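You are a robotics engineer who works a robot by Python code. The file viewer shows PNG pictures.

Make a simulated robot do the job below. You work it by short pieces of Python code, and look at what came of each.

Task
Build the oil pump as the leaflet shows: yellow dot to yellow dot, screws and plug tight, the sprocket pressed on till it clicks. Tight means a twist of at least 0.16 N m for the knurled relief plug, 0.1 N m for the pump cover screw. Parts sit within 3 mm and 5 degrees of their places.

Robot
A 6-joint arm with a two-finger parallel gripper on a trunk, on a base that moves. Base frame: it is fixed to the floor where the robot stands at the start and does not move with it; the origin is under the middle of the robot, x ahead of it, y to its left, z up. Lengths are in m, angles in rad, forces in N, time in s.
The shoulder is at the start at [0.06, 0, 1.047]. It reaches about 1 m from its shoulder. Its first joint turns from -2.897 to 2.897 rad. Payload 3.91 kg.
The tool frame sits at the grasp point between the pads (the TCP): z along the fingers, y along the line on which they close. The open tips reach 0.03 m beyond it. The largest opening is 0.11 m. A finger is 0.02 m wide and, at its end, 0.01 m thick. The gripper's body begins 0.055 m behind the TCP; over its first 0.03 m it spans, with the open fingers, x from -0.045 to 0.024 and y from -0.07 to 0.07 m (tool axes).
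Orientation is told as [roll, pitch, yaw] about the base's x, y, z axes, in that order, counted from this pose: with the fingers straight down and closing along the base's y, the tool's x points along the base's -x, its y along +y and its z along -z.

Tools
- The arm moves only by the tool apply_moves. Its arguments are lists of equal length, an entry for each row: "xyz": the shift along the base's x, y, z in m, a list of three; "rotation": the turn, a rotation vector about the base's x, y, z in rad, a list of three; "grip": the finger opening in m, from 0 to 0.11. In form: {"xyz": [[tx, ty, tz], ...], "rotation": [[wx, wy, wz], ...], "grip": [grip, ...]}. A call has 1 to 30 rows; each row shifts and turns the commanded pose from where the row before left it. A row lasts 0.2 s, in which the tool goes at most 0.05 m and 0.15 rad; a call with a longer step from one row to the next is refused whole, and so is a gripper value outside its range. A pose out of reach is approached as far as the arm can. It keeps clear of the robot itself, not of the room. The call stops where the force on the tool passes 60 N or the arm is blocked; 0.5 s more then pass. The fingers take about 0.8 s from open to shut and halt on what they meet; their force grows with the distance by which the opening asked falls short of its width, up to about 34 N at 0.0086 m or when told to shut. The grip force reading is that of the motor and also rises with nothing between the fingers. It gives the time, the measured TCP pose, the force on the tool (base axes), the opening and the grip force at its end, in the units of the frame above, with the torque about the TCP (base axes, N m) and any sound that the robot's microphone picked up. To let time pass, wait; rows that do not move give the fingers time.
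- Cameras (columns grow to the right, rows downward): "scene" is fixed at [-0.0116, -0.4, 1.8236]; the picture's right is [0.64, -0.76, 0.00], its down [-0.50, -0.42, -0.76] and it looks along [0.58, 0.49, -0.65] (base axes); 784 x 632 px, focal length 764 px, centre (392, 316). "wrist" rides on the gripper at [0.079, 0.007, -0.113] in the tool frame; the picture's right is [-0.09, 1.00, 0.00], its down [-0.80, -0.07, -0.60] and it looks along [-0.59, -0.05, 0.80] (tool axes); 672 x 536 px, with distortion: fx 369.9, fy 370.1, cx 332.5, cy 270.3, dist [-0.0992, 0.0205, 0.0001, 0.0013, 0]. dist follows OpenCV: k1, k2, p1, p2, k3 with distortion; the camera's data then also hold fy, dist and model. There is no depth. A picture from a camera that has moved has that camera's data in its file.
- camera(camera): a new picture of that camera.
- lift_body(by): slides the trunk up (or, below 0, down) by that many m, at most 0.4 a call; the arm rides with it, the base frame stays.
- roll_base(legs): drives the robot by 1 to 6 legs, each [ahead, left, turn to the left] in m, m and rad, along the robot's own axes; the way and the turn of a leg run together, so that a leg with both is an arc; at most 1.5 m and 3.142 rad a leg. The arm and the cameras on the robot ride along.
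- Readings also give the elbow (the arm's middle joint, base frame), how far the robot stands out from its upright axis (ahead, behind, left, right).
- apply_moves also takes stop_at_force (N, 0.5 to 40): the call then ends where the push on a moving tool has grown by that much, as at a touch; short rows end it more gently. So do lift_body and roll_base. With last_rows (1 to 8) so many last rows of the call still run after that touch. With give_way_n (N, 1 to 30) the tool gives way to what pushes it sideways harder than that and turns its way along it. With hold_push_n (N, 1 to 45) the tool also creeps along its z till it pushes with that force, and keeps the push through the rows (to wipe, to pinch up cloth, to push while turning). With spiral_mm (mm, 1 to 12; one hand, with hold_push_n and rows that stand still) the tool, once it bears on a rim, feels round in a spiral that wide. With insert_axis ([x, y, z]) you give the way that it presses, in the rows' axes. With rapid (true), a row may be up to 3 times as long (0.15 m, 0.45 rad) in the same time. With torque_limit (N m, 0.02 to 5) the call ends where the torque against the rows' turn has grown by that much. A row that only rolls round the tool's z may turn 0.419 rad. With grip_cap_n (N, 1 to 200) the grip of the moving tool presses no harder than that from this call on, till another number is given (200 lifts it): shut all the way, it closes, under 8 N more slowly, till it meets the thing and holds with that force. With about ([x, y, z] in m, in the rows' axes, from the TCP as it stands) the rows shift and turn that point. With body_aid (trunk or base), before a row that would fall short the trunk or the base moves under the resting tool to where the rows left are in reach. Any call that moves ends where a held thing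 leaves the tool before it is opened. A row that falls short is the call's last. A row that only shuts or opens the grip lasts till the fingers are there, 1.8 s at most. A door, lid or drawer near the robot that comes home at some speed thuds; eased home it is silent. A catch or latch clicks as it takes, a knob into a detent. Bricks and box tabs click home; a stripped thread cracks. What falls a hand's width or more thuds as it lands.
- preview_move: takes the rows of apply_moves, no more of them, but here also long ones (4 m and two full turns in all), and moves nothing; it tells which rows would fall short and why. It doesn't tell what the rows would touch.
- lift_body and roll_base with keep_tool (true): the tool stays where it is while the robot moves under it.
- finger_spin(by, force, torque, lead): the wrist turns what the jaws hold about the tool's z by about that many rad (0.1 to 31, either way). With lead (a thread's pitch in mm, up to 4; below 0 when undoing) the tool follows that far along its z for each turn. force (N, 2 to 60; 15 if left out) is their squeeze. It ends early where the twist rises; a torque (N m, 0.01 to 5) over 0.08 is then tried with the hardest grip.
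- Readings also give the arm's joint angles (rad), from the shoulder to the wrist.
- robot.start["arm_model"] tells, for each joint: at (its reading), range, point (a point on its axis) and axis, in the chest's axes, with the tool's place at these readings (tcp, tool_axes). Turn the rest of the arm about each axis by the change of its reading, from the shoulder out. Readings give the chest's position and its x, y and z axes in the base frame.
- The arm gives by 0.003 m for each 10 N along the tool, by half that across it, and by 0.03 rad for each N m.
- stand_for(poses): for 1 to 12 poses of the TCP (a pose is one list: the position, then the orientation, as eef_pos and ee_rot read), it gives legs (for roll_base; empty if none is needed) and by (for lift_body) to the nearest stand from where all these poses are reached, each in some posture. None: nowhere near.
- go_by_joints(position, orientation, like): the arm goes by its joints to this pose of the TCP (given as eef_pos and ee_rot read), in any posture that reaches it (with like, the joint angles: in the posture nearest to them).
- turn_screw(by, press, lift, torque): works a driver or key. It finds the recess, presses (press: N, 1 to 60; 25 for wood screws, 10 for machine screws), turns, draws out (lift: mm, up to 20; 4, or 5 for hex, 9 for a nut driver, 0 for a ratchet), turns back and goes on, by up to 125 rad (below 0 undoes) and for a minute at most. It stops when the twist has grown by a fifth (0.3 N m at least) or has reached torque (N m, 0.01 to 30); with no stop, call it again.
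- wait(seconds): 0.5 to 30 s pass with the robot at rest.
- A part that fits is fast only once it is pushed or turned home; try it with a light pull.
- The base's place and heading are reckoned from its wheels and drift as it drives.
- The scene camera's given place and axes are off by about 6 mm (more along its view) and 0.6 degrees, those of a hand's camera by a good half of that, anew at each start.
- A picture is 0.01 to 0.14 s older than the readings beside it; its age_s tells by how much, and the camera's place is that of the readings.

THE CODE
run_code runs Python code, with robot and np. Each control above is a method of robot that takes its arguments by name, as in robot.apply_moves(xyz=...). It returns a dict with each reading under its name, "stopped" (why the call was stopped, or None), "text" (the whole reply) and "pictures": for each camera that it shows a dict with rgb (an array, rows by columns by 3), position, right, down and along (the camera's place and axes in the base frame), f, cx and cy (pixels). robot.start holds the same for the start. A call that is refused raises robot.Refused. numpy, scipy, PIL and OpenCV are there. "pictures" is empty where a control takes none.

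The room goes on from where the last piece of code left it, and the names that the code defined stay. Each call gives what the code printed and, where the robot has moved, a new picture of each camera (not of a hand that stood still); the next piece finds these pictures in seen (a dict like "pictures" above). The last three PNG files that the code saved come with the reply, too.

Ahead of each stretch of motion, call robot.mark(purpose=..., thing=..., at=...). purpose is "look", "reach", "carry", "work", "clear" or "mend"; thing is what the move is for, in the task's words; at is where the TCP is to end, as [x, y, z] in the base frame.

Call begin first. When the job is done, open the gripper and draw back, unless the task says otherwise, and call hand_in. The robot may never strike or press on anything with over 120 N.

Request:
begin()

```text
The code runs in /workdir/runs/start0.
clock: 0.0
eef_pos: [-0.0098, 0.4439, 1.2105]
ee_rot: [0.0, -0.001, -0.001]
contact_force: [0.3, 0.2, 0.4]
wrist_torque: [0.0, 0.04, -0.01]
finger_gap: 0.11
grip_force: 0.0
joint angles: [-1.871, 0.309, 0.0, 1.272, 0.0, 1.559, 1.871]
elbow: [0.0356, 0.0782, 1.4679]
trunk travel left (down, up): [-0.462, 0.078]
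robot x, y, heading: [-0.0032, 0.0012, -0.003]
stands out: [0.28, 0.28, 0.514, 0.28]
chest position: [-0.001, 0.0008, 1.0469]
chest axes: [[1.0, 0.0, 0.0008], [0.0, 1.0, -0.0012], [-0.0008, 0.0012, 1.0]]
at 0 s; pictures: scene, wrist
```

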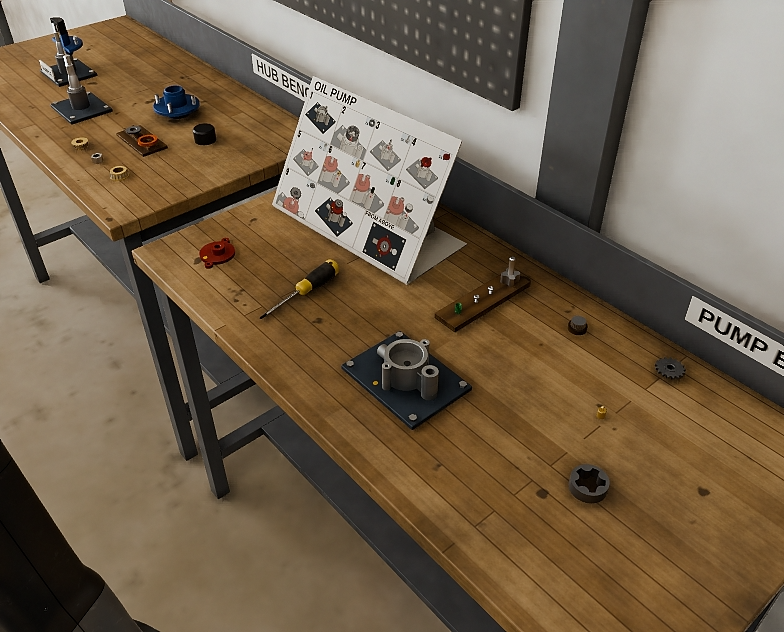

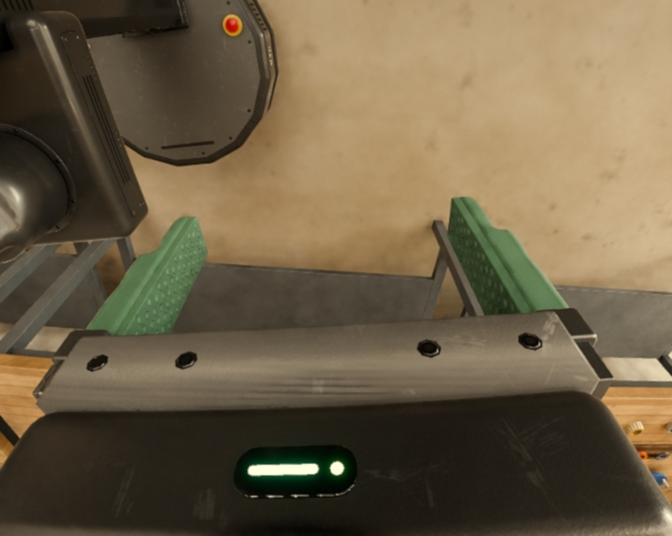

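```python
from PIL import Image
import cv2, os
print(os.getcwd())
print({k:(v if k not in('pictures','text') else None) for k,v in robot.start.items()})
P=robot.start['pictures']
for k in P: print(k,{a:b for a,b in P[k].items() if a!='rgb'})
def crop(img,box,s,name):
    im=Image.fromarray(img).crop(box); im=im.resize((int(im.width*s),int(im.height*s)),Image.LANCZOS); im.save(name)
sc=P['scene']['rgb']
crop(sc,(265,65,475,295),5,'a.png')
crop(sc,(330,235,560,435),5,'b.png')
crop(sc,(180,215,350,335),6,'c.png')
```

```text
/workdir/runs/start0
{'stopped': None, 'text': None, 'clock': 0.0, 'eef_pos': [-0.0098, 0.4439, 1.2105], 'ee_rot': [0.0, -0.001, -0.001], 'contact_force': [0.3, 0.2, 0.4], 'wrist_torque': [0.0, 0.04, -0.01], 'finger_gap': 0.11, 'grip_force': 0.0, 'joint angles': [-1.871, 0.309, 0.0, 1.272, 0.0, 1.559, 1.871], 'elbow': [0.0356, 0.0782, 1.4679], 'trunk travel left (down, up)': [-0.462, 0.078], 'robot x, y, heading': [-0.0032, 0.0012, -0.003], 'stands out': [0.28, 0.28, 0.514, 0.28], 'chest position': [-0.001, 0.0008, 1.0469], 'chest axes': [[1.0, 0.0, 0.0008], [0.0, 1.0, -0.0012], [-0.0008, 0.0012, 1.0]], 'pictures': None, 'arm_model': {'at': [-1.87029, 0.30945, 0.0, 1.27304, -0.00017, 1.55893, 1.87029], 'range': [[-2.86234, 2.86234], [-1.46608, 2.05949], [0.0, 0.0], [0.03491, 2.6529], [-2.86234, 2.86234], [-2.00713, 2.00713], [-3.00197, 3.00197]], 'point': [[0.0607, -0.0011, -0.1799], [0.0608, -0.0013, 0.0001], [0.0493, 0.0361, 0.123], [0.0366, 0.0778, 0.425], [0.0027, 0.1874, 0.3738], [-0.0073, 0.4405, 0.3713], [-0.0074, 0.4406, 0.3013]], 'axis': [[-0.0008, 0.0012, -1.0], [-0.9555, -0.2951, 0.0004], [0.0, 0.0, 0.0], [-0.9555, -0.2951, 0.0004], [-0.2951, 0.9554, -0.0102], [-0.9555, -0.2951, 0.0003], [-0.0007, 0.0015, -1.0]], 'slides': [False, False, False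, False, False, False, False], 'tcp': [-0.0075, 0.4408, 0.1663], 'tool_axes': [[-1.0, -0.0001, 0.0007], [-0.0001, 1.0, 0.0015], [-0.0007, 0.0015, -1.0]]}}
scene {'position': array([-0.0116, -0.4   ,  1.8236]), 'right': array([ 0.6442, -0.7649,  0.    ]), 'down': array([-0.4991, -0.4204, -0.7577]), 'along': array([ 0.5796,  0.4881, -0.6526]), 'f': 764.3, 'cx': 392.0, 'cy': 316.0, 'age_s': 0.046}
wrist {'position': array([-0.0889,  0.4521,  1.3246]), 'right': array([ 8.650e-02,  9.962e-01, -9.000e-04]), 'down': array([ 0.8012, -0.069 ,  0.5945]), 'along': array([ 0.5922, -0.0522, -0.8041]), 'f': 369.9, 'cx': 332.5, 'cy': 270.3, 'fy': 370.1, 'dist': array([-0.0992,  0.0205,  0.0001,  0.0013,  0.    ]), 'model': 'radial', 'age_s': 0.044}
at 0 s; pictures: a.png, b.png, c.png
```

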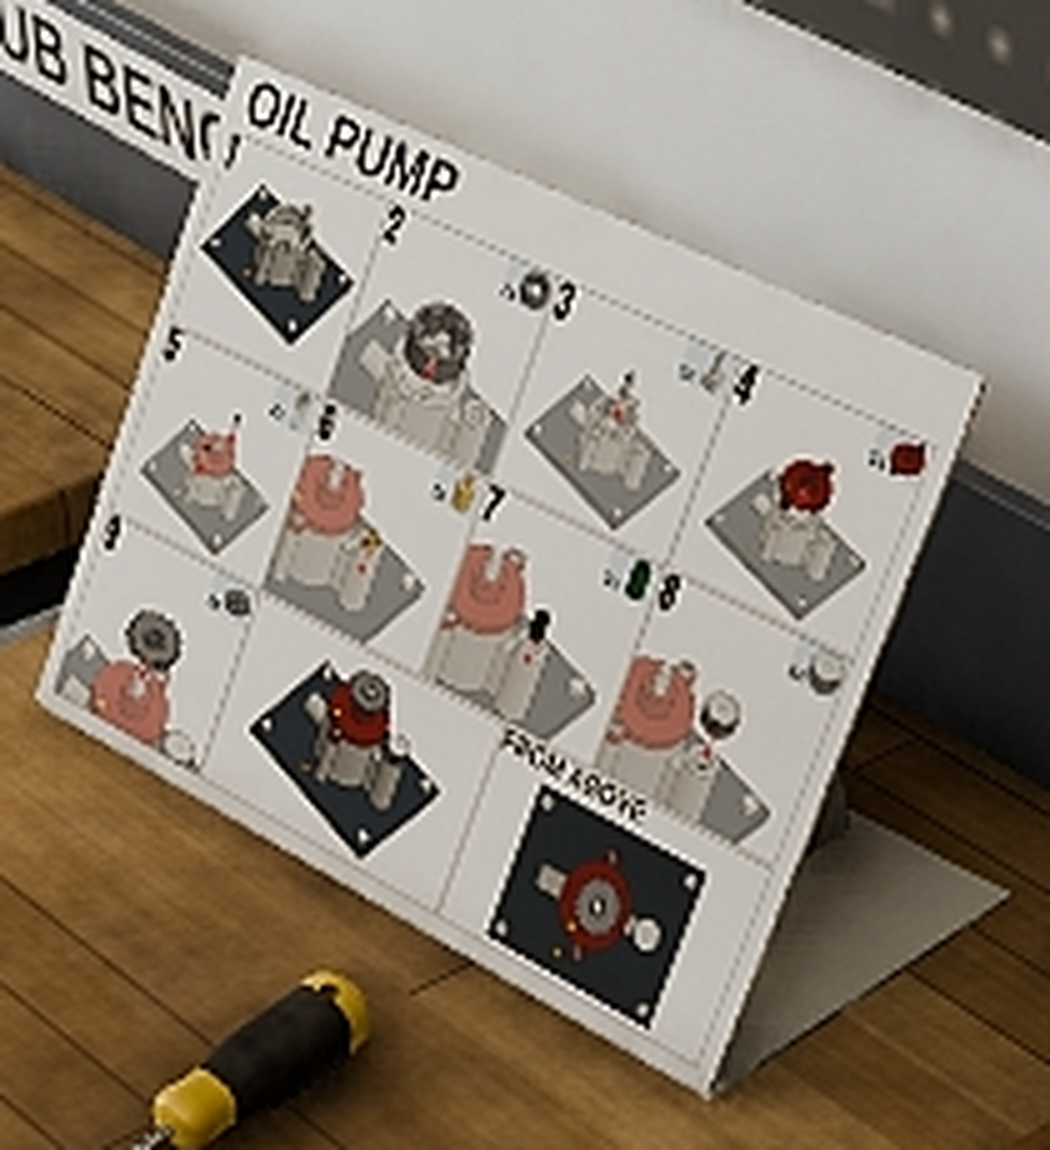

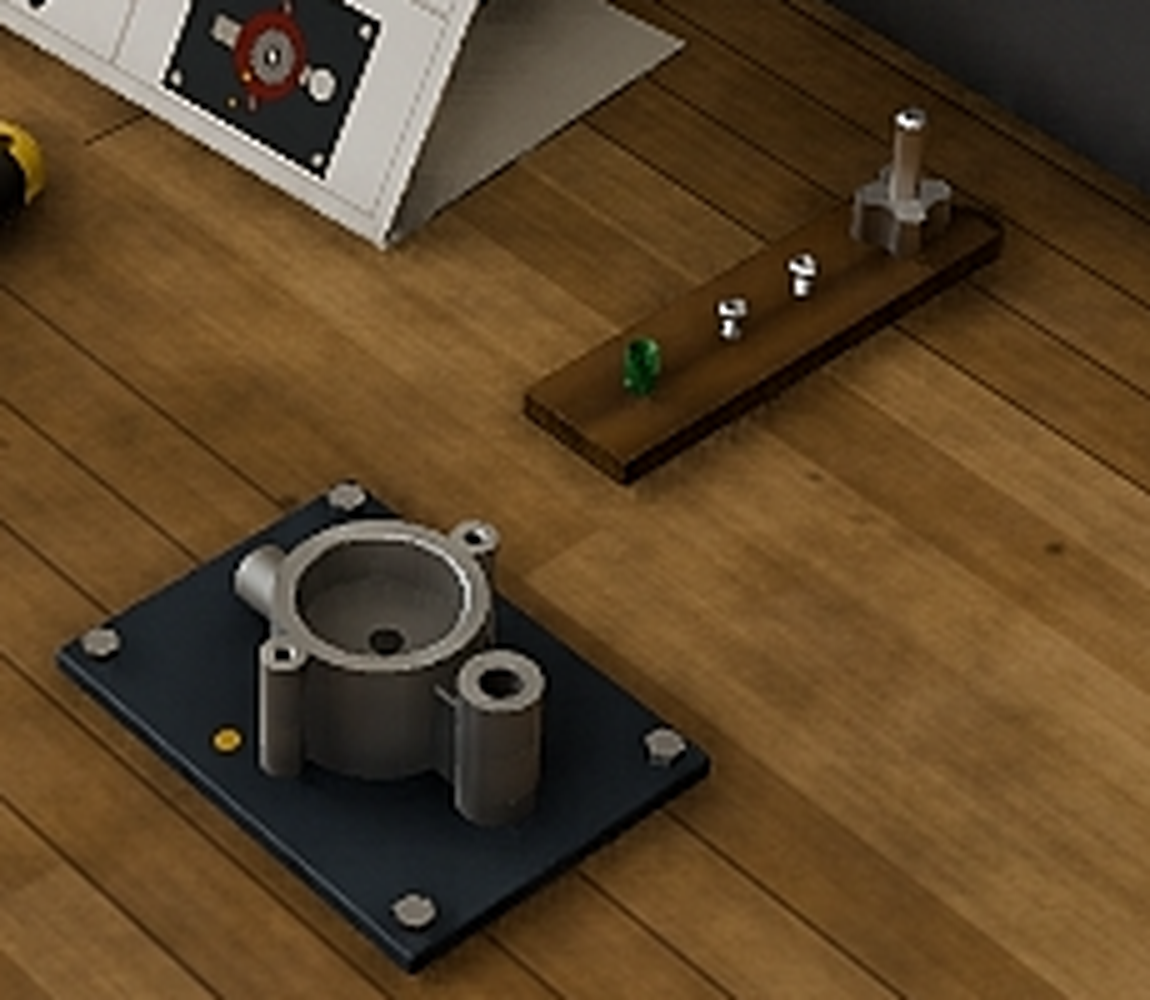

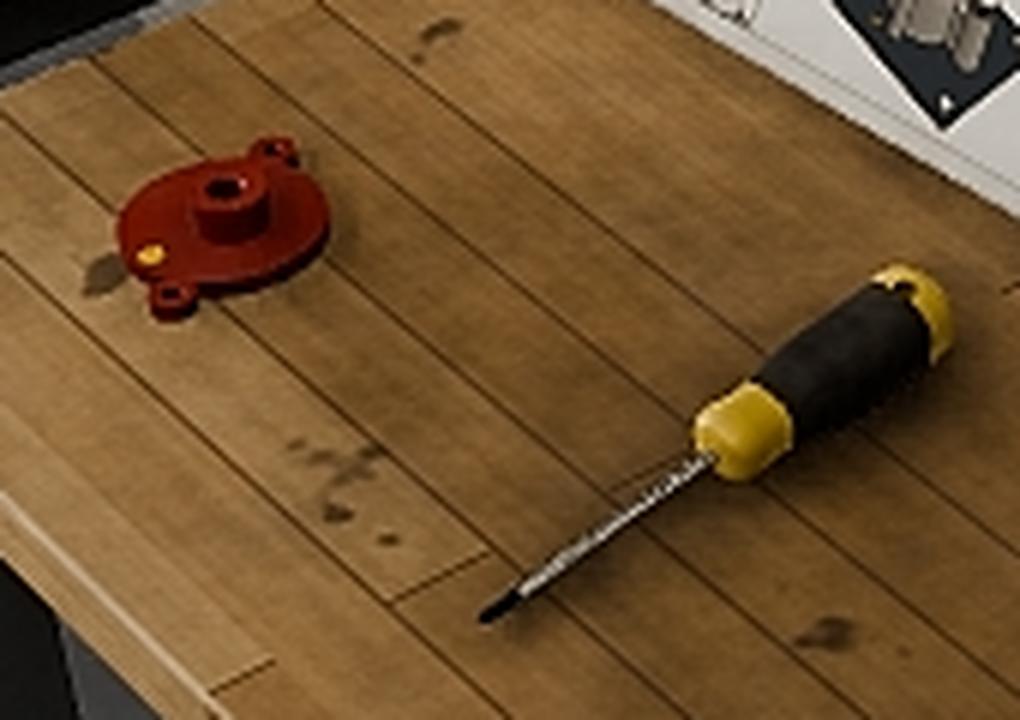

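```python
def avg(cam,n=6):
    L=[]
    for i in range(n):
        r=robot.camera(camera=cam); p=r['pictures'][cam]; L.append(p['rgb'].astype(float))
    p=dict(p); p['rgb']=np.clip(np.mean(L,0)+0.5,0,255).astype(np.uint8); p['r']={k:v for k,v in r.items() if k not in('pictures',)}
    return p
S0=avg('scene',6); print(S0['r'])
sc=S0['rgb']
crop(sc,(550,300,700,430),7,'a.png')
crop(sc,(555,450,625,515),12,'b.png')
# rectify leaflet
src=np.float32([[312.8,76],[461.6,140],[407,284],[272.5,205]]);dst=np.float32([[0,0],[1400,0],[1400,1200],[0,1200]])
H=cv2.getPerspectiveTransform(src,dst)
Image.fromarray(cv2.warpPerspective(sc,H,(1400,1200),flags=cv2.INTER_CUBIC)).save('c.png')
def ray(p,u,v):
    if 'dist' in p:
        K=np.array([[p['f'],0,p['cx']],[0,p['fy'],p['cy']],[0,0,1]])
        x,y=cv2.undistortPointsIter(np.array([[[u,v]]],float),K,np.array(p['dist']),None,None,(3,50,1e-9))[0,0]
    else: x,y=(u-p['cx'])/p['f'],(v-p['cy'])/p['f']
    d=np.array(p['along'])+x*np.array(p['right'])+y*np.array(p['down']); return d/np.linalg.norm(d)
def onz(p,u,v,z):
    d=ray(p,u,v);o=np.array(p['position']);return o+d*(z-o[2])/d[2]
def proj(p,X):
    X=np.atleast_2d(X)-np.array(p['position']);c=np.stack([X@p['right'],X@p['down'],X@p['along']],1)
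    x,y=c[:,0]/c[:,2],c[:,1]/c[:,2]
    if 'dist' in p:
        k1,k2,p1,p2,k3=p['dist'];r2=x*x+y*y;f=1+k1*r2+k2*r2*r2+k3*r2**3
        x,y=x*f+2*p1*x*y+p2*(r2+2*x*x),y*f+p1*(r2+2*y*y)+2*p2*x*y
        return np.stack([p['f']*x+p['cx'],p['fy']*y+p['cy']],1)
    return np.stack([p['f']*x+p['cx'],p['f']*y+p['cy']],1)
for z in (0,): print('foot',onz(S0,219,497,0),onz(S0,187,458,0))
for z in (0.8,0.85,0.9,0.95):
    print(z,onz(S0,133,253,z),onz(S0,500,632,z),onz(S0,407,380,z),onz(S0,589,487,z))
```

```text
{'stopped': None, 'text': 'taken', 'taken': ''}
foot [0.68008544 0.83104517 0.        ] [0.71033614 1.013956   0.        ]
0.8 [0.68642637 0.95629666 0.8       ] [ 0.48042531 -0.18147492  0.8       ] [0.77527611 0.22596335 0.8       ] [ 0.77774644 -0.15486153  0.8       ]
0.85 [0.65232973 0.89004536 0.85      ] [ 0.45639125 -0.19214926  0.85      ] [0.73683941 0.19538678 0.85      ] [ 0.73918907 -0.16683586  0.85      ]
0.9 [0.6182331  0.82379406 0.9       ] [ 0.43235719 -0.2028236   0.9       ] [0.69840271 0.16481022 0.9       ] [ 0.7006317  -0.17881019  0.9       ]
0.95 [0.58413646 0.75754276 0.95      ] [ 0.40832313 -0.21349794  0.95      ] [0.65996602 0.13423366 0.95      ] [ 0.66207433 -0.19078452  0.95      ]
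at 0 s; pictures: a.png, b.png, c.png
```

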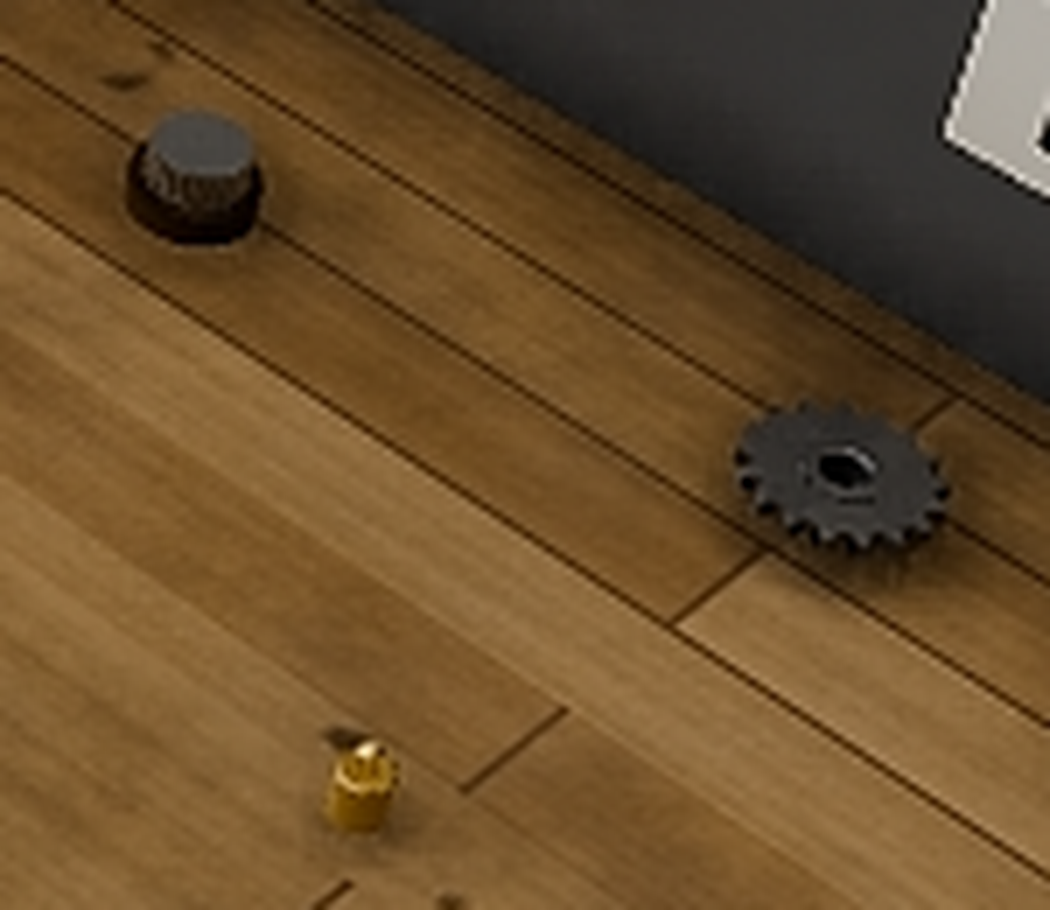

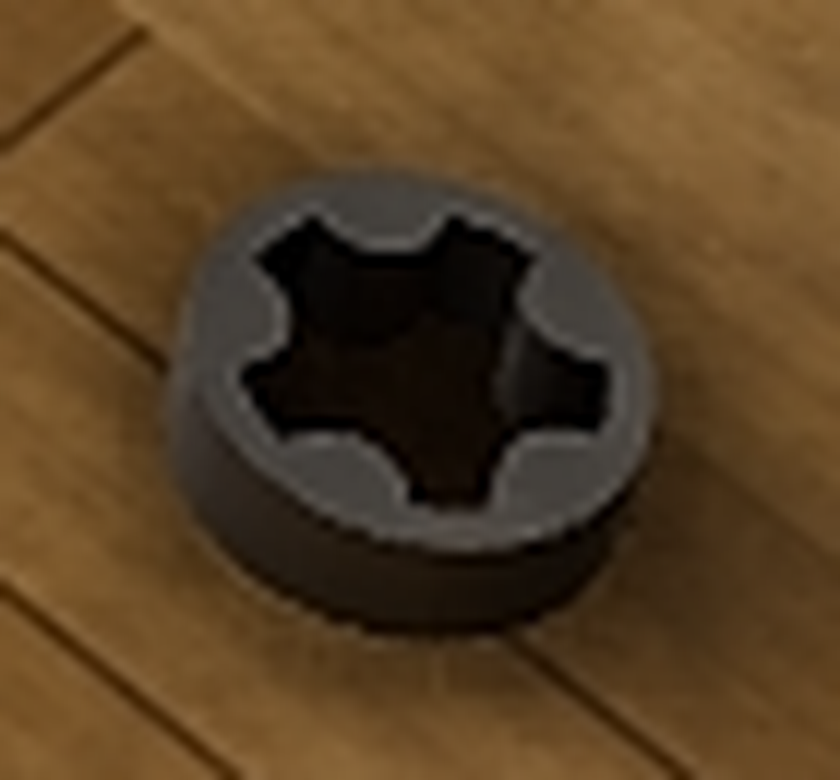

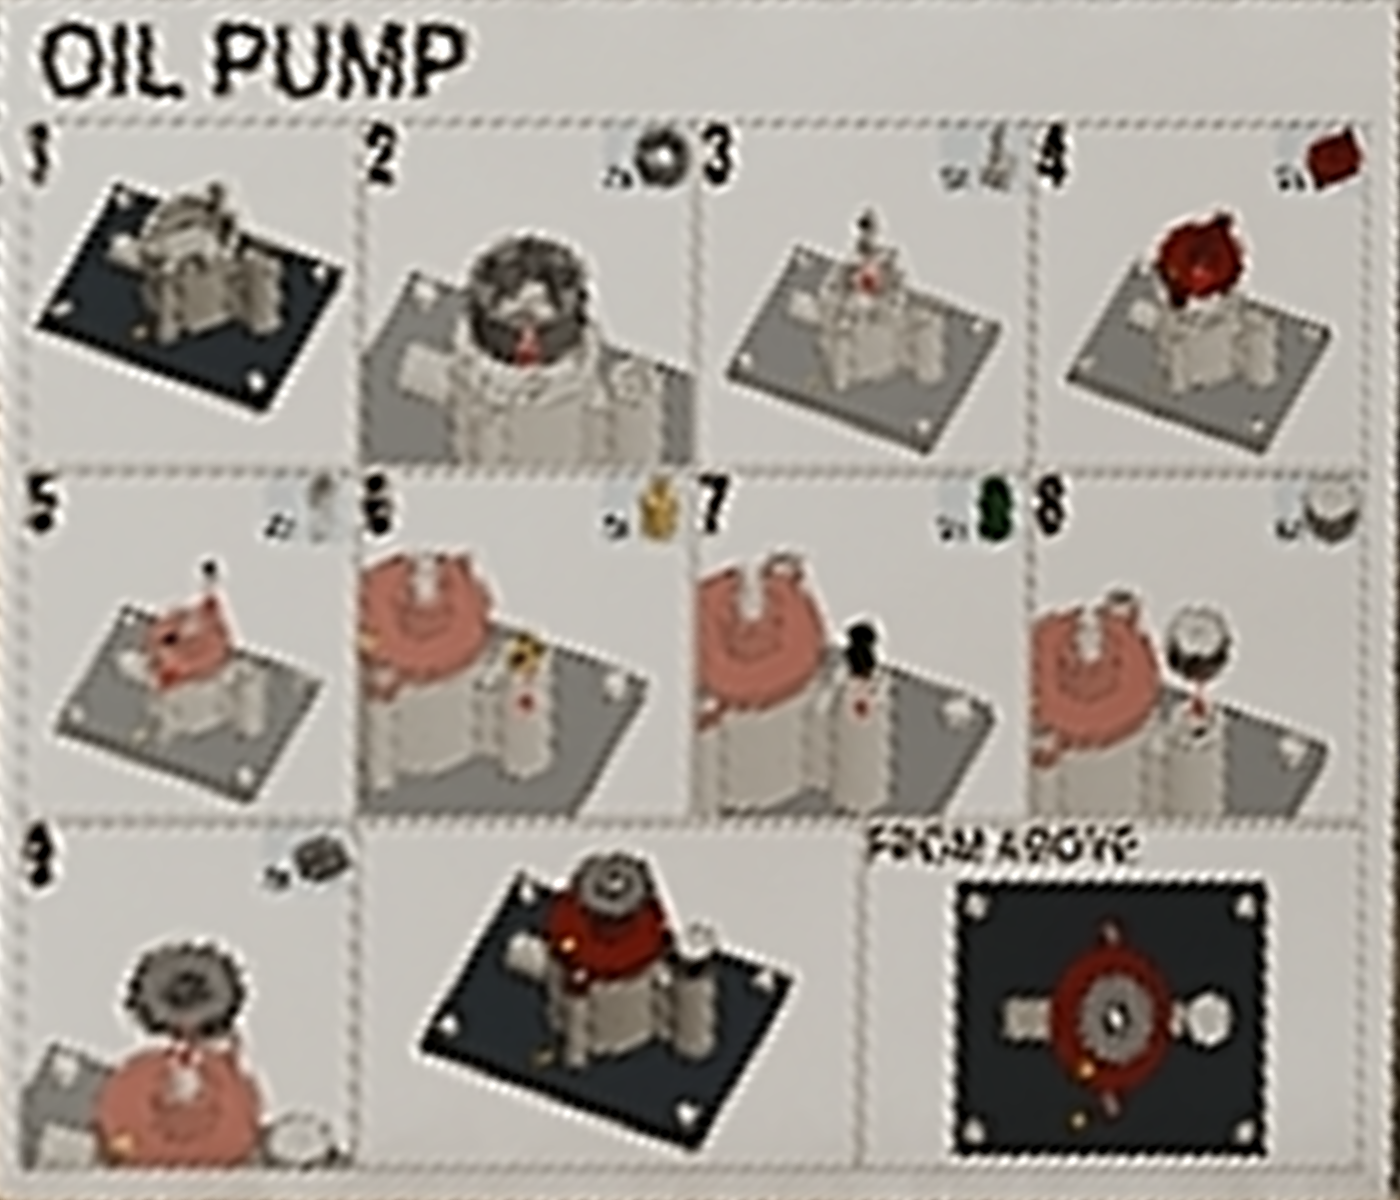

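```python
np.set_printoptions(precision=4,suppress=True)
zt=0.84
px=dict(outer=(590,480,.025),pump=(406.5,354,.07),tower=(430,371.5,.07),inner=(511,275,.035),cover=(217.5,252,.008),s1=(476.5,297,.03),s2=(490.5,288.5,.03),spring=(458.5,305,.03),piston=(602,411,.015),plug=(578.5,320.5,.03),sprocket=(670.5,367,.02),tip=(260,318,.003),butt=(334,266,.016),lf1=(407,284,0),lf2=(272.5,205,0),corner=(133,253,0),edge=(500,632,0))
est={k:onz(S0,u,v,zt+h) for k,(u,v,h) in px.items()}
for k in est: print(k,est[k])
# leg: top of the leg vs foot
for z in (0.76,0.78,0.8,0.82,0.84,0.86): print(z,onz(S0,133,253,z),onz(S0,508,632,z))
poses=[list(est[k]+[0,0,0.02])+[0,0,0] for k in ('outer','pump','inner','cover','s1','piston','plug','sprocket')]
print(robot.stand_for(poses=poses))
```

```text
outer [ 0.7403 -0.1651  0.865 ]
pump [0.7389 0.1991 0.91  ]
tower [0.7313 0.1417 0.91  ]
inner [1.0838 0.207  0.875 ]
cover [0.7738 0.7557 0.848 ]
s1 [0.9863 0.2229 0.87  ]
s2 [1.0262 0.2171 0.87  ]
spring [0.9437 0.2354 0.87  ]
piston [ 0.8893 -0.1073  0.855 ]
plug [1.0535 0.0339 0.87  ]
sprocket [ 1.0587 -0.1515  0.86  ]
tip [0.688  0.5275 0.843 ]
butt [0.8924 0.5205 0.856 ]
lf1 [0.9597 0.3774 0.84  ]
lf2 [0.988  0.8124 0.84  ]
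corner [0.6591 0.9033 0.84  ]
edge [ 0.4612 -0.19    0.84  ]
0.76 [0.7137 1.0093 0.76  ] [ 0.5071 -0.1818  0.76  ]
0.78 [0.7001 0.9828 0.78  ] [ 0.4973 -0.1859  0.78  ]
0.8 [0.6864 0.9563 0.8   ] [ 0.4876 -0.19    0.8   ]
0.82 [0.6728 0.9298 0.82  ] [ 0.4778 -0.1941  0.82  ]
0.84 [0.6591 0.9033 0.84  ] [ 0.4681 -0.1982  0.84  ]
0.86 [0.6455 0.8768 0.86  ] [ 0.4583 -0.2023  0.86  ]
{'stopped': None, 'text': 'legs: [[0.375, 0.15, 0.0]]\nby: -0.2', 'legs': [[0.375, 0.15, 0.0]], 'by': -0.2, 'pictures': {}}
at 0 s; pictures: scene, wrist
```

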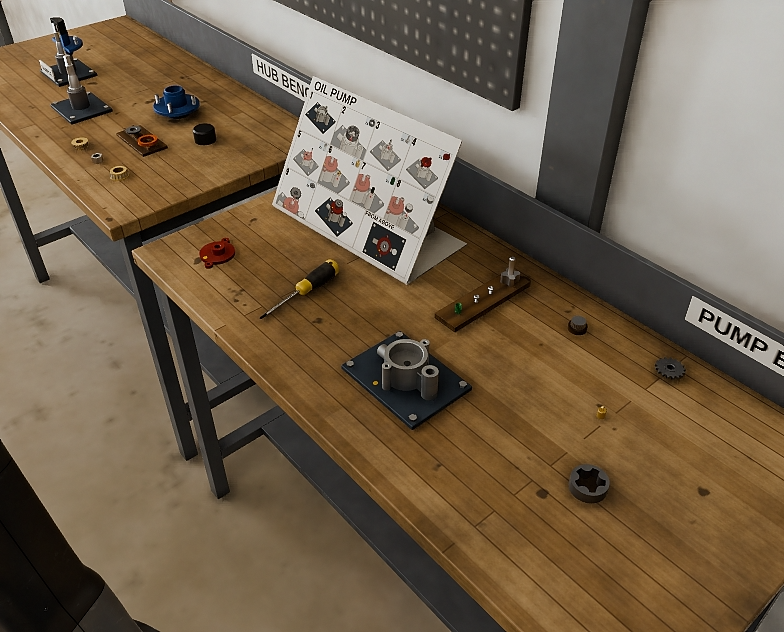

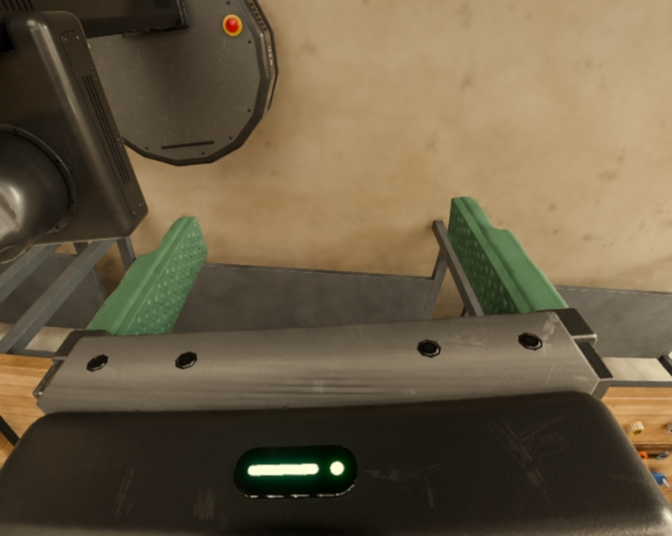

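```python
W0=avg('wrist',4)
crop(W0['rgb'],(0,220,160,480),4,'a.png')
crop(W0['rgb'],(400,200,672,520),3.5,'b.png')
crop(sc,(100,200,320,520),3.5,'c.png')
n=np.cross(ray(S0,135,253),ray(S0,508,632));o=S0['position']
for uv in [(5,354),(5,360),(5,366),(30,360)]:
    d=ray(W0,*uv);t=((o-W0['position'])@n)/(d@n);print(uv,W0['position']+t*d)
print(onz(W0,438,222,0))
```

```text
(5, 354) [ 0.4521 -0.3373  0.8209]
(5, 360) [ 0.4455 -0.3137  0.8447]
(5, 366) [ 0.4393 -0.2916  0.8671]
(30, 360) [ 0.4586 -0.2644  0.8351]
[ 0.6788  0.8175 -0.    ]
at 0 s; pictures: a.png, b.png, c.png
```

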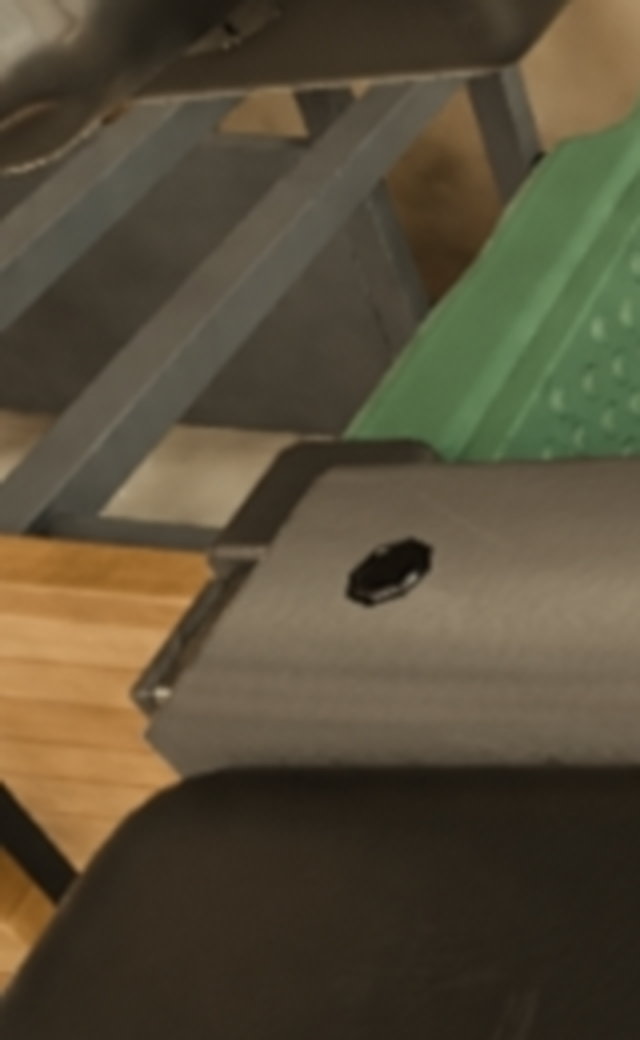

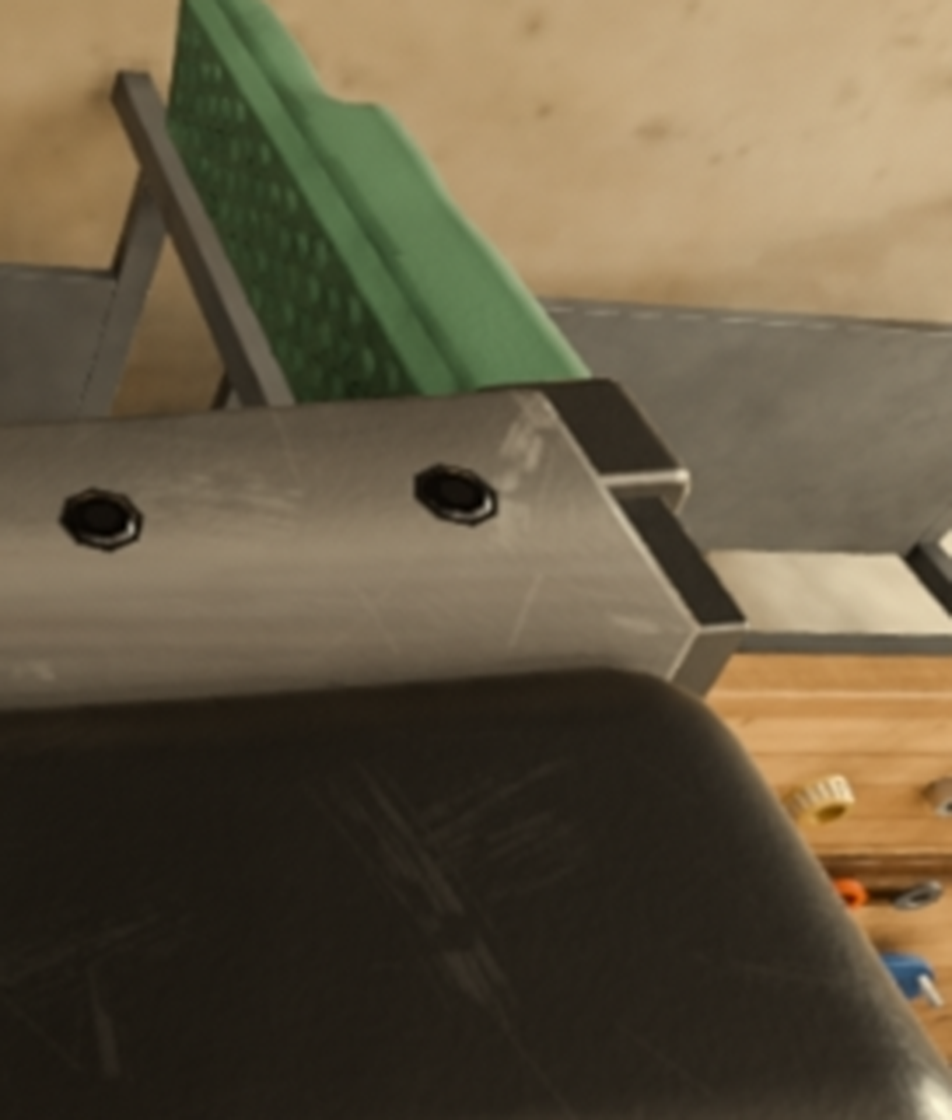

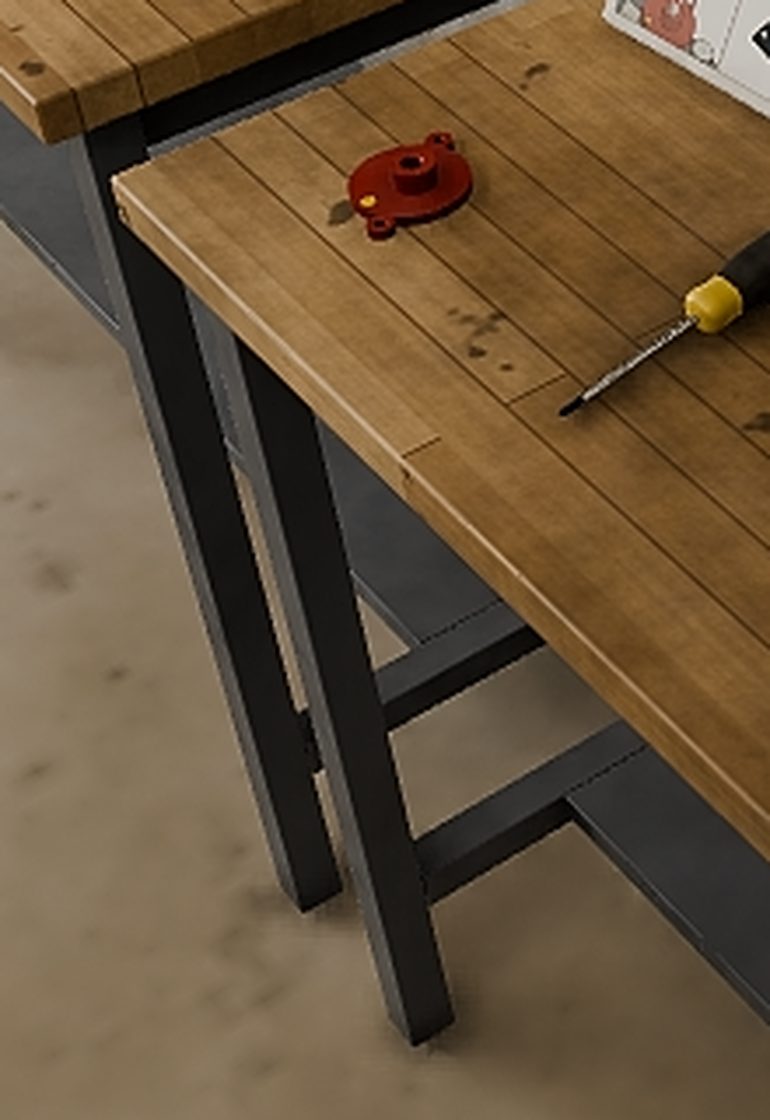

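```python
crop(W0['rgb'],(0,0,300,280),3.5,'a.png')
for z in (0.867,0.8,0.7): print(z,[onz(W0,u,v,z) for u,v in [(130,236),(147,207),(50,243),(80,14)]])
zt=0.855
est={k:onz(S0,u,v,zt+h) for k,(u,v,h) in px.items()}
for b in [(0.29,0.14),(0.30,0.16),(0.28,0.12)]:
    sh=np.array(b)+0.06*np.array([np.cos(-.173),np.sin(-.173)])
    print(b,{k:round(float(np.linalg.norm(est[k][:2]-sh)),3) for k in est}, (onz(S0,508,632,zt)[:2]-b)@[np.cos(-.173),np.sin(-.173)])
```

```text
0.867 [array([0.1592, 0.128 , 0.867 ]), array([0.1158, 0.1725, 0.867 ]), array([ 0.1582, -0.0089,  0.867 ]), array([-0.1187,  0.1796,  0.867 ])]
0.8 [array([0.1955, 0.0806, 0.8   ]), array([0.1457, 0.1316, 0.8   ]), array([ 0.1944, -0.0764,  0.8   ]), array([-0.123 ,  0.1397,  0.8   ])]
0.7 [array([0.2497, 0.0098, 0.7   ]), array([0.1905, 0.0705, 0.7   ]), array([ 0.2484, -0.1771,  0.7   ]), array([-0.1295,  0.0801,  0.7   ])]
(0.29, 0.14) {'outer': 0.483, 'pump': 0.382, 'tower': 0.37, 'inner': 0.721, 'cover': 0.735, 's1': 0.627, 's2': 0.665, 'spring': 0.587, 'piston': 0.579, 'plug': 0.695, 'sprocket': 0.749, 'tip': 0.505, 'butt': 0.649, 'lf1': 0.641, 'lf2': 0.911, 'corner': 0.811, 'edge': 0.339} 0.22694242646639123
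(0.3, 0.16) {'outer': 0.488, 'pump': 0.37, 'tower': 0.36, 'inner': 0.709, 'cover': 0.713, 's1': 0.615, 's2': 0.653, 'spring': 0.575, 'piston': 0.579, 'plug': 0.689, 'sprocket': 0.748, 'tip': 0.483, 'butt': 0.63, 'lf1': 0.624, 'lf2': 0.89, 'corner': 0.789, 'edge': 0.356} 0.2205344653636876
(0.28, 0.12) {'outer': 0.479, 'pump': 0.396, 'tower': 0.381, 'inner': 0.733, 'cover': 0.757, 's1': 0.64, 's2': 0.678, 'spring': 0.601, 'piston': 0.58, 'plug': 0.702, 'sprocket': 0.751, 'tip': 0.527, 'butt': 0.669, 'lf1': 0.658, 'lf2': 0.933, 'corner': 0.833, 'edge': 0.324} 0.23335038756909485
at 0 s; pictures: a.png
```

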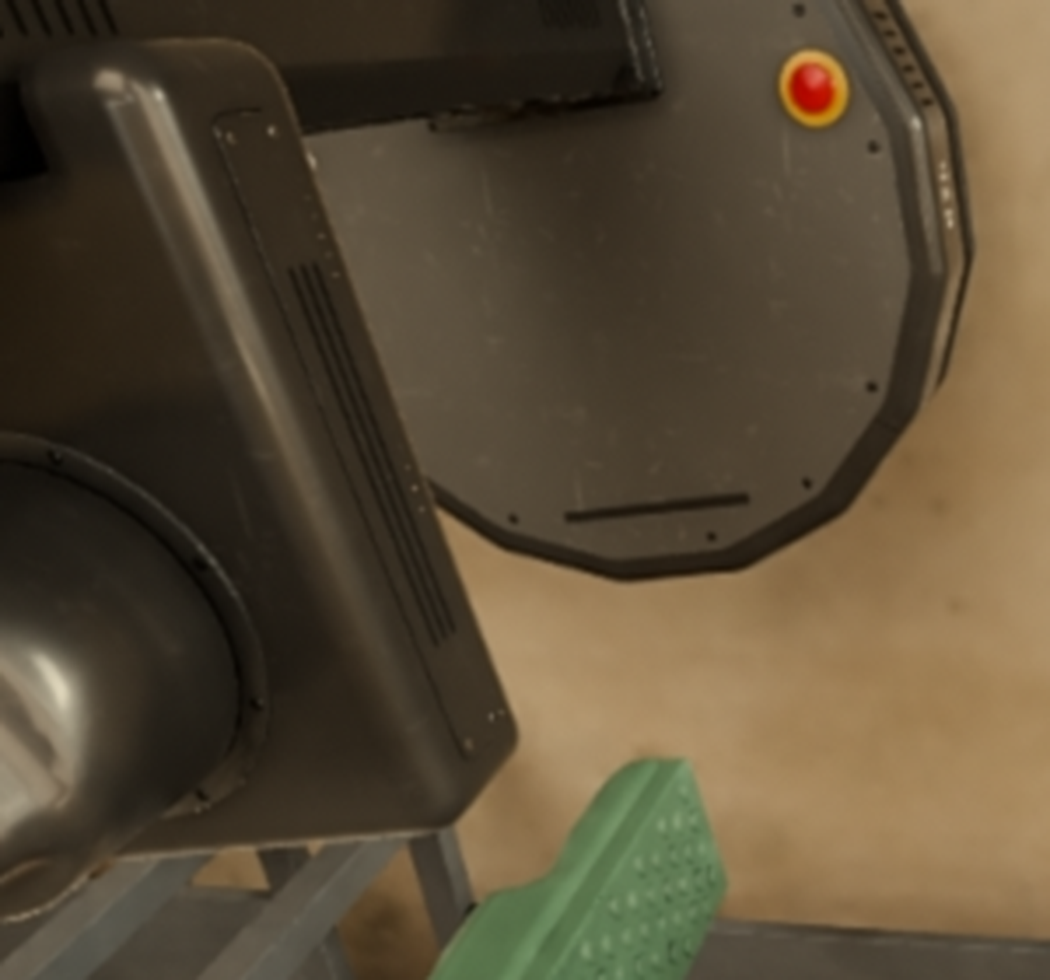

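```python
from scipy.spatial.transform import Rotation as Ro
R0=np.diag([-1.,1,-1])
def Rof(e): return Ro.from_euler('xyz',e).as_matrix()@R0
def show(r,keys=('stopped','clock','eef_pos','ee_rot','contact_force','wrist_torque','finger_gap','grip_force')):
    print(r['text'])
th=-0.173
al=Ro.from_euler('z',-th/2).apply([0.293,0.139,0])
robot.mark(purpose='reach',thing='outer rotor',at=[0.357,0.58,1.21])
last=robot.roll_base(legs=[[float(al[0]),float(al[1]),th+0.003]]); show(last)
```

```text
clock: 2.4
eef_pos: [0.3566, 0.5807, 1.212]
ee_rot: [-0.003, -0.002, -0.168]
contact_force: [-0.9, 0.2, 1.0]
wrist_torque: [0.03, 0.01, -0.02]
finger_gap: 0.11
grip_force: 0.1
joint angles: [-1.871, 0.311, 0.0, 1.271, 0.0, 1.56, 1.871]
elbow: [0.3411, 0.2154, 1.4713]
trunk travel left (down, up): [-0.462, 0.078]
robot x, y, heading: [0.2956, 0.1431, -0.165]
stands out: [0.28, 0.28, 0.514, 0.28]
chest position: [0.2889, 0.1432, 1.0462]
chest axes: [[0.986, -0.1668, 0.0007], [0.1668, 0.986, -0.0013], [-0.0005, 0.0014, 1.0]]
at 2 s; pictures: scene, wrist
```

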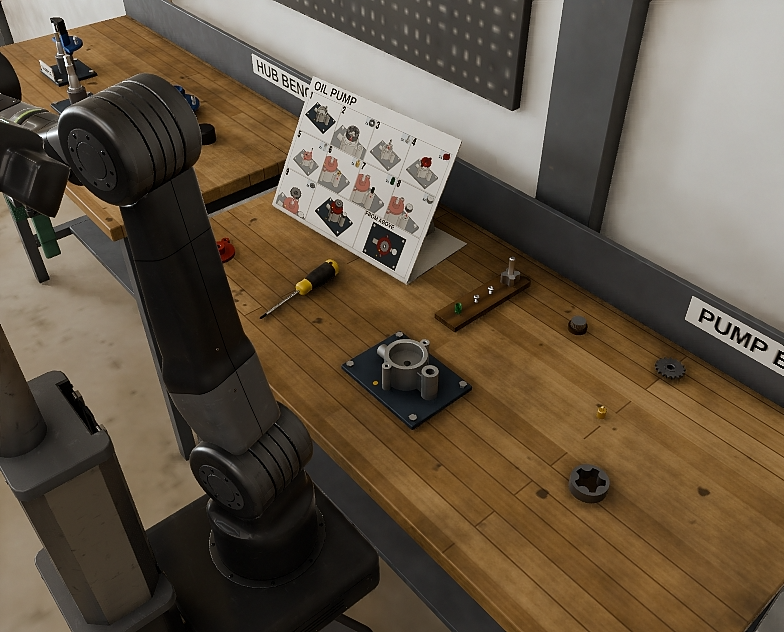

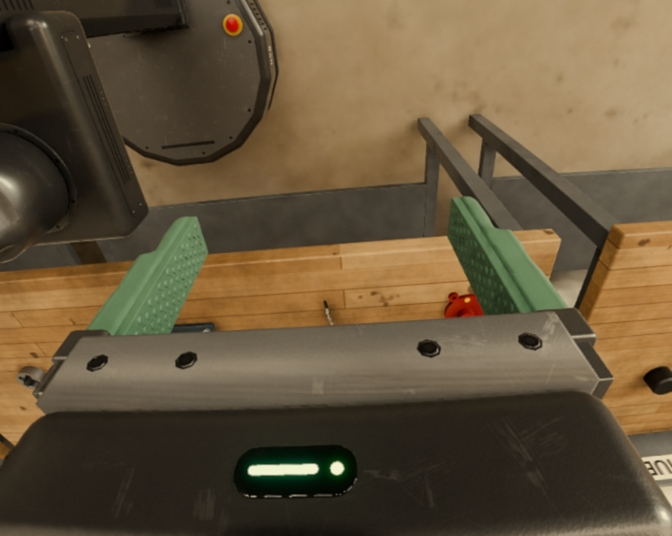

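```python
def tri(obs):
    A=np.zeros((3,3));b=np.zeros(3)
    for p,u,v in obs:
        d=ray(p,u,v);M=np.eye(3)-np.outer(d,d);A+=M;b+=M@np.array(p['position'])
    X=np.linalg.solve(A,b)
    return X,[np.round(proj(p,X)[0]-[u,v],1) for p,u,v in obs]
W1=seen['wrist']
print(tri([(S0,260,318),(W1,325,301)]),tri([(S0,205,257.5),(W1,466.5,299.5)]))
def pose(r=None):
    r=r or last
    return np.array(r['eef_pos']),Rof(r['ee_rot'])
def rows(pts,e=None,grip=None,step=0.045,rstep=0.14,blend=0.04,R=None,rwin=(0,1),p0=None,minrows=2):
    pa,Ra=pose()
    if p0 is not None: pa=np.array(p0)
    Rb=R if R is not None else (Ra if e is None else Rof(e))
    W=[pa]+[np.array(p,float) for p in pts]
    D=[W[0]]
    for i in range(1,len(W)-1):
        a,b,c=W[i-1],W[i],W[i+1];la,lc=np.linalg.norm(b-a),np.linalg.norm(c-b)
        bl=blend[i-1] if hasattr(blend,'__len__') else blend
        s=b+(a-b)/la*min(bl,la*(0.5 if i>1 else 0.9));t=b+(c-b)/lc*min(bl,lc*(0.5 if i<len(W)-2 else 0.9))
        for u in np.linspace(0,1,12): D.append((1-u)**2*s+2*u*(1-u)*b+u*u*t)
    D.append(W[-1]);D=np.array(D)
    s=np.r_[0,np.cumsum(np.linalg.norm(np.diff(D,axis=0),axis=1))];L=s[-1]
    rv=Ro.from_matrix(Rb@Ra.T).as_rotvec()
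    for n in range(minrows,200):
        w=np.minimum(1,np.minimum(np.arange(n)+0.7,n-np.arange(n)-0.3)/2.2);f=np.r_[0,np.cumsum(w)/w.sum()]
        g=np.clip((f-rwin[0])/(rwin[1]-rwin[0]),0,1)
        if np.diff(f).max()*L<=step and np.diff(g).max()*np.linalg.norm(rv)<=rstep: break
    Q=np.stack([np.interp(f*L,s,D[:,k]) for k in range(3)],1)
    return dict(xyz=np.diff(Q,axis=0).tolist(),rotation=np.outer(np.diff(g),rv).tolist(),grip=[float(G if grip is None else grip)]*n)
G=0.11
def go(pts,e=None,grip=None,opts={},quiet=False,**k):
    global last,G
    rw=rows(pts,e,grip,**k)
    if grip is not None: G=grip
    n=len(rw['grip'])
    for i in range(0,n,30):
        last=robot.apply_moves(**{a:b[i:i+30] for a,b in rw.items()},**opts)
        if last['stopped']: break
    if not quiet: brief(last)
    return last
def brief(r):
    skip=('elbow','trunk travel','robot x','stands out','chest ')
    print(' | '.join(l for l in r['text'].split('\n') if not l.startswith(skip)))
def snap(n=4):
    p=avg('wrist',n);p['tcp'],p['R']=pose();return p
robot.mark(purpose='reach',thing='outer rotor',at=[0.735,0.17,1.03])
go([[0.70,0.47,1.12],[0.735,0.17,1.03]],e=[0,0,th],grip=0.085,blend=0.2)
W2=snap()
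crop(W2['rgb'],(180,0,520,300),3.5,'a.png')
```

```text
(array([0.6585, 0.4908, 0.8797]), [array([-0.6,  1.3]), array([0.5, 1.7])]) (array([0.7096, 0.7122, 0.8856]), [array([-0.6,  1.8]), array([0.9, 2.3])])
clock: 6.8 | eef_pos: [0.7357, 0.1677, 1.0284] | ee_rot: [0.003, 0.003, -0.176] | contact_force: [0.1, 0.4, -0.7] | wrist_torque: [0.0, 0.0, 0.03] | finger_gap: 0.0849 | grip_force: 0.0 | joint angles: [-0.431, 0.354, 0.0, 1.773, 0.003, 1.014, 0.436] | joints allow a turn about the tool's z of: [2.443, -3.316]
at 7 s; pictures: scene, wrist, a.png
```

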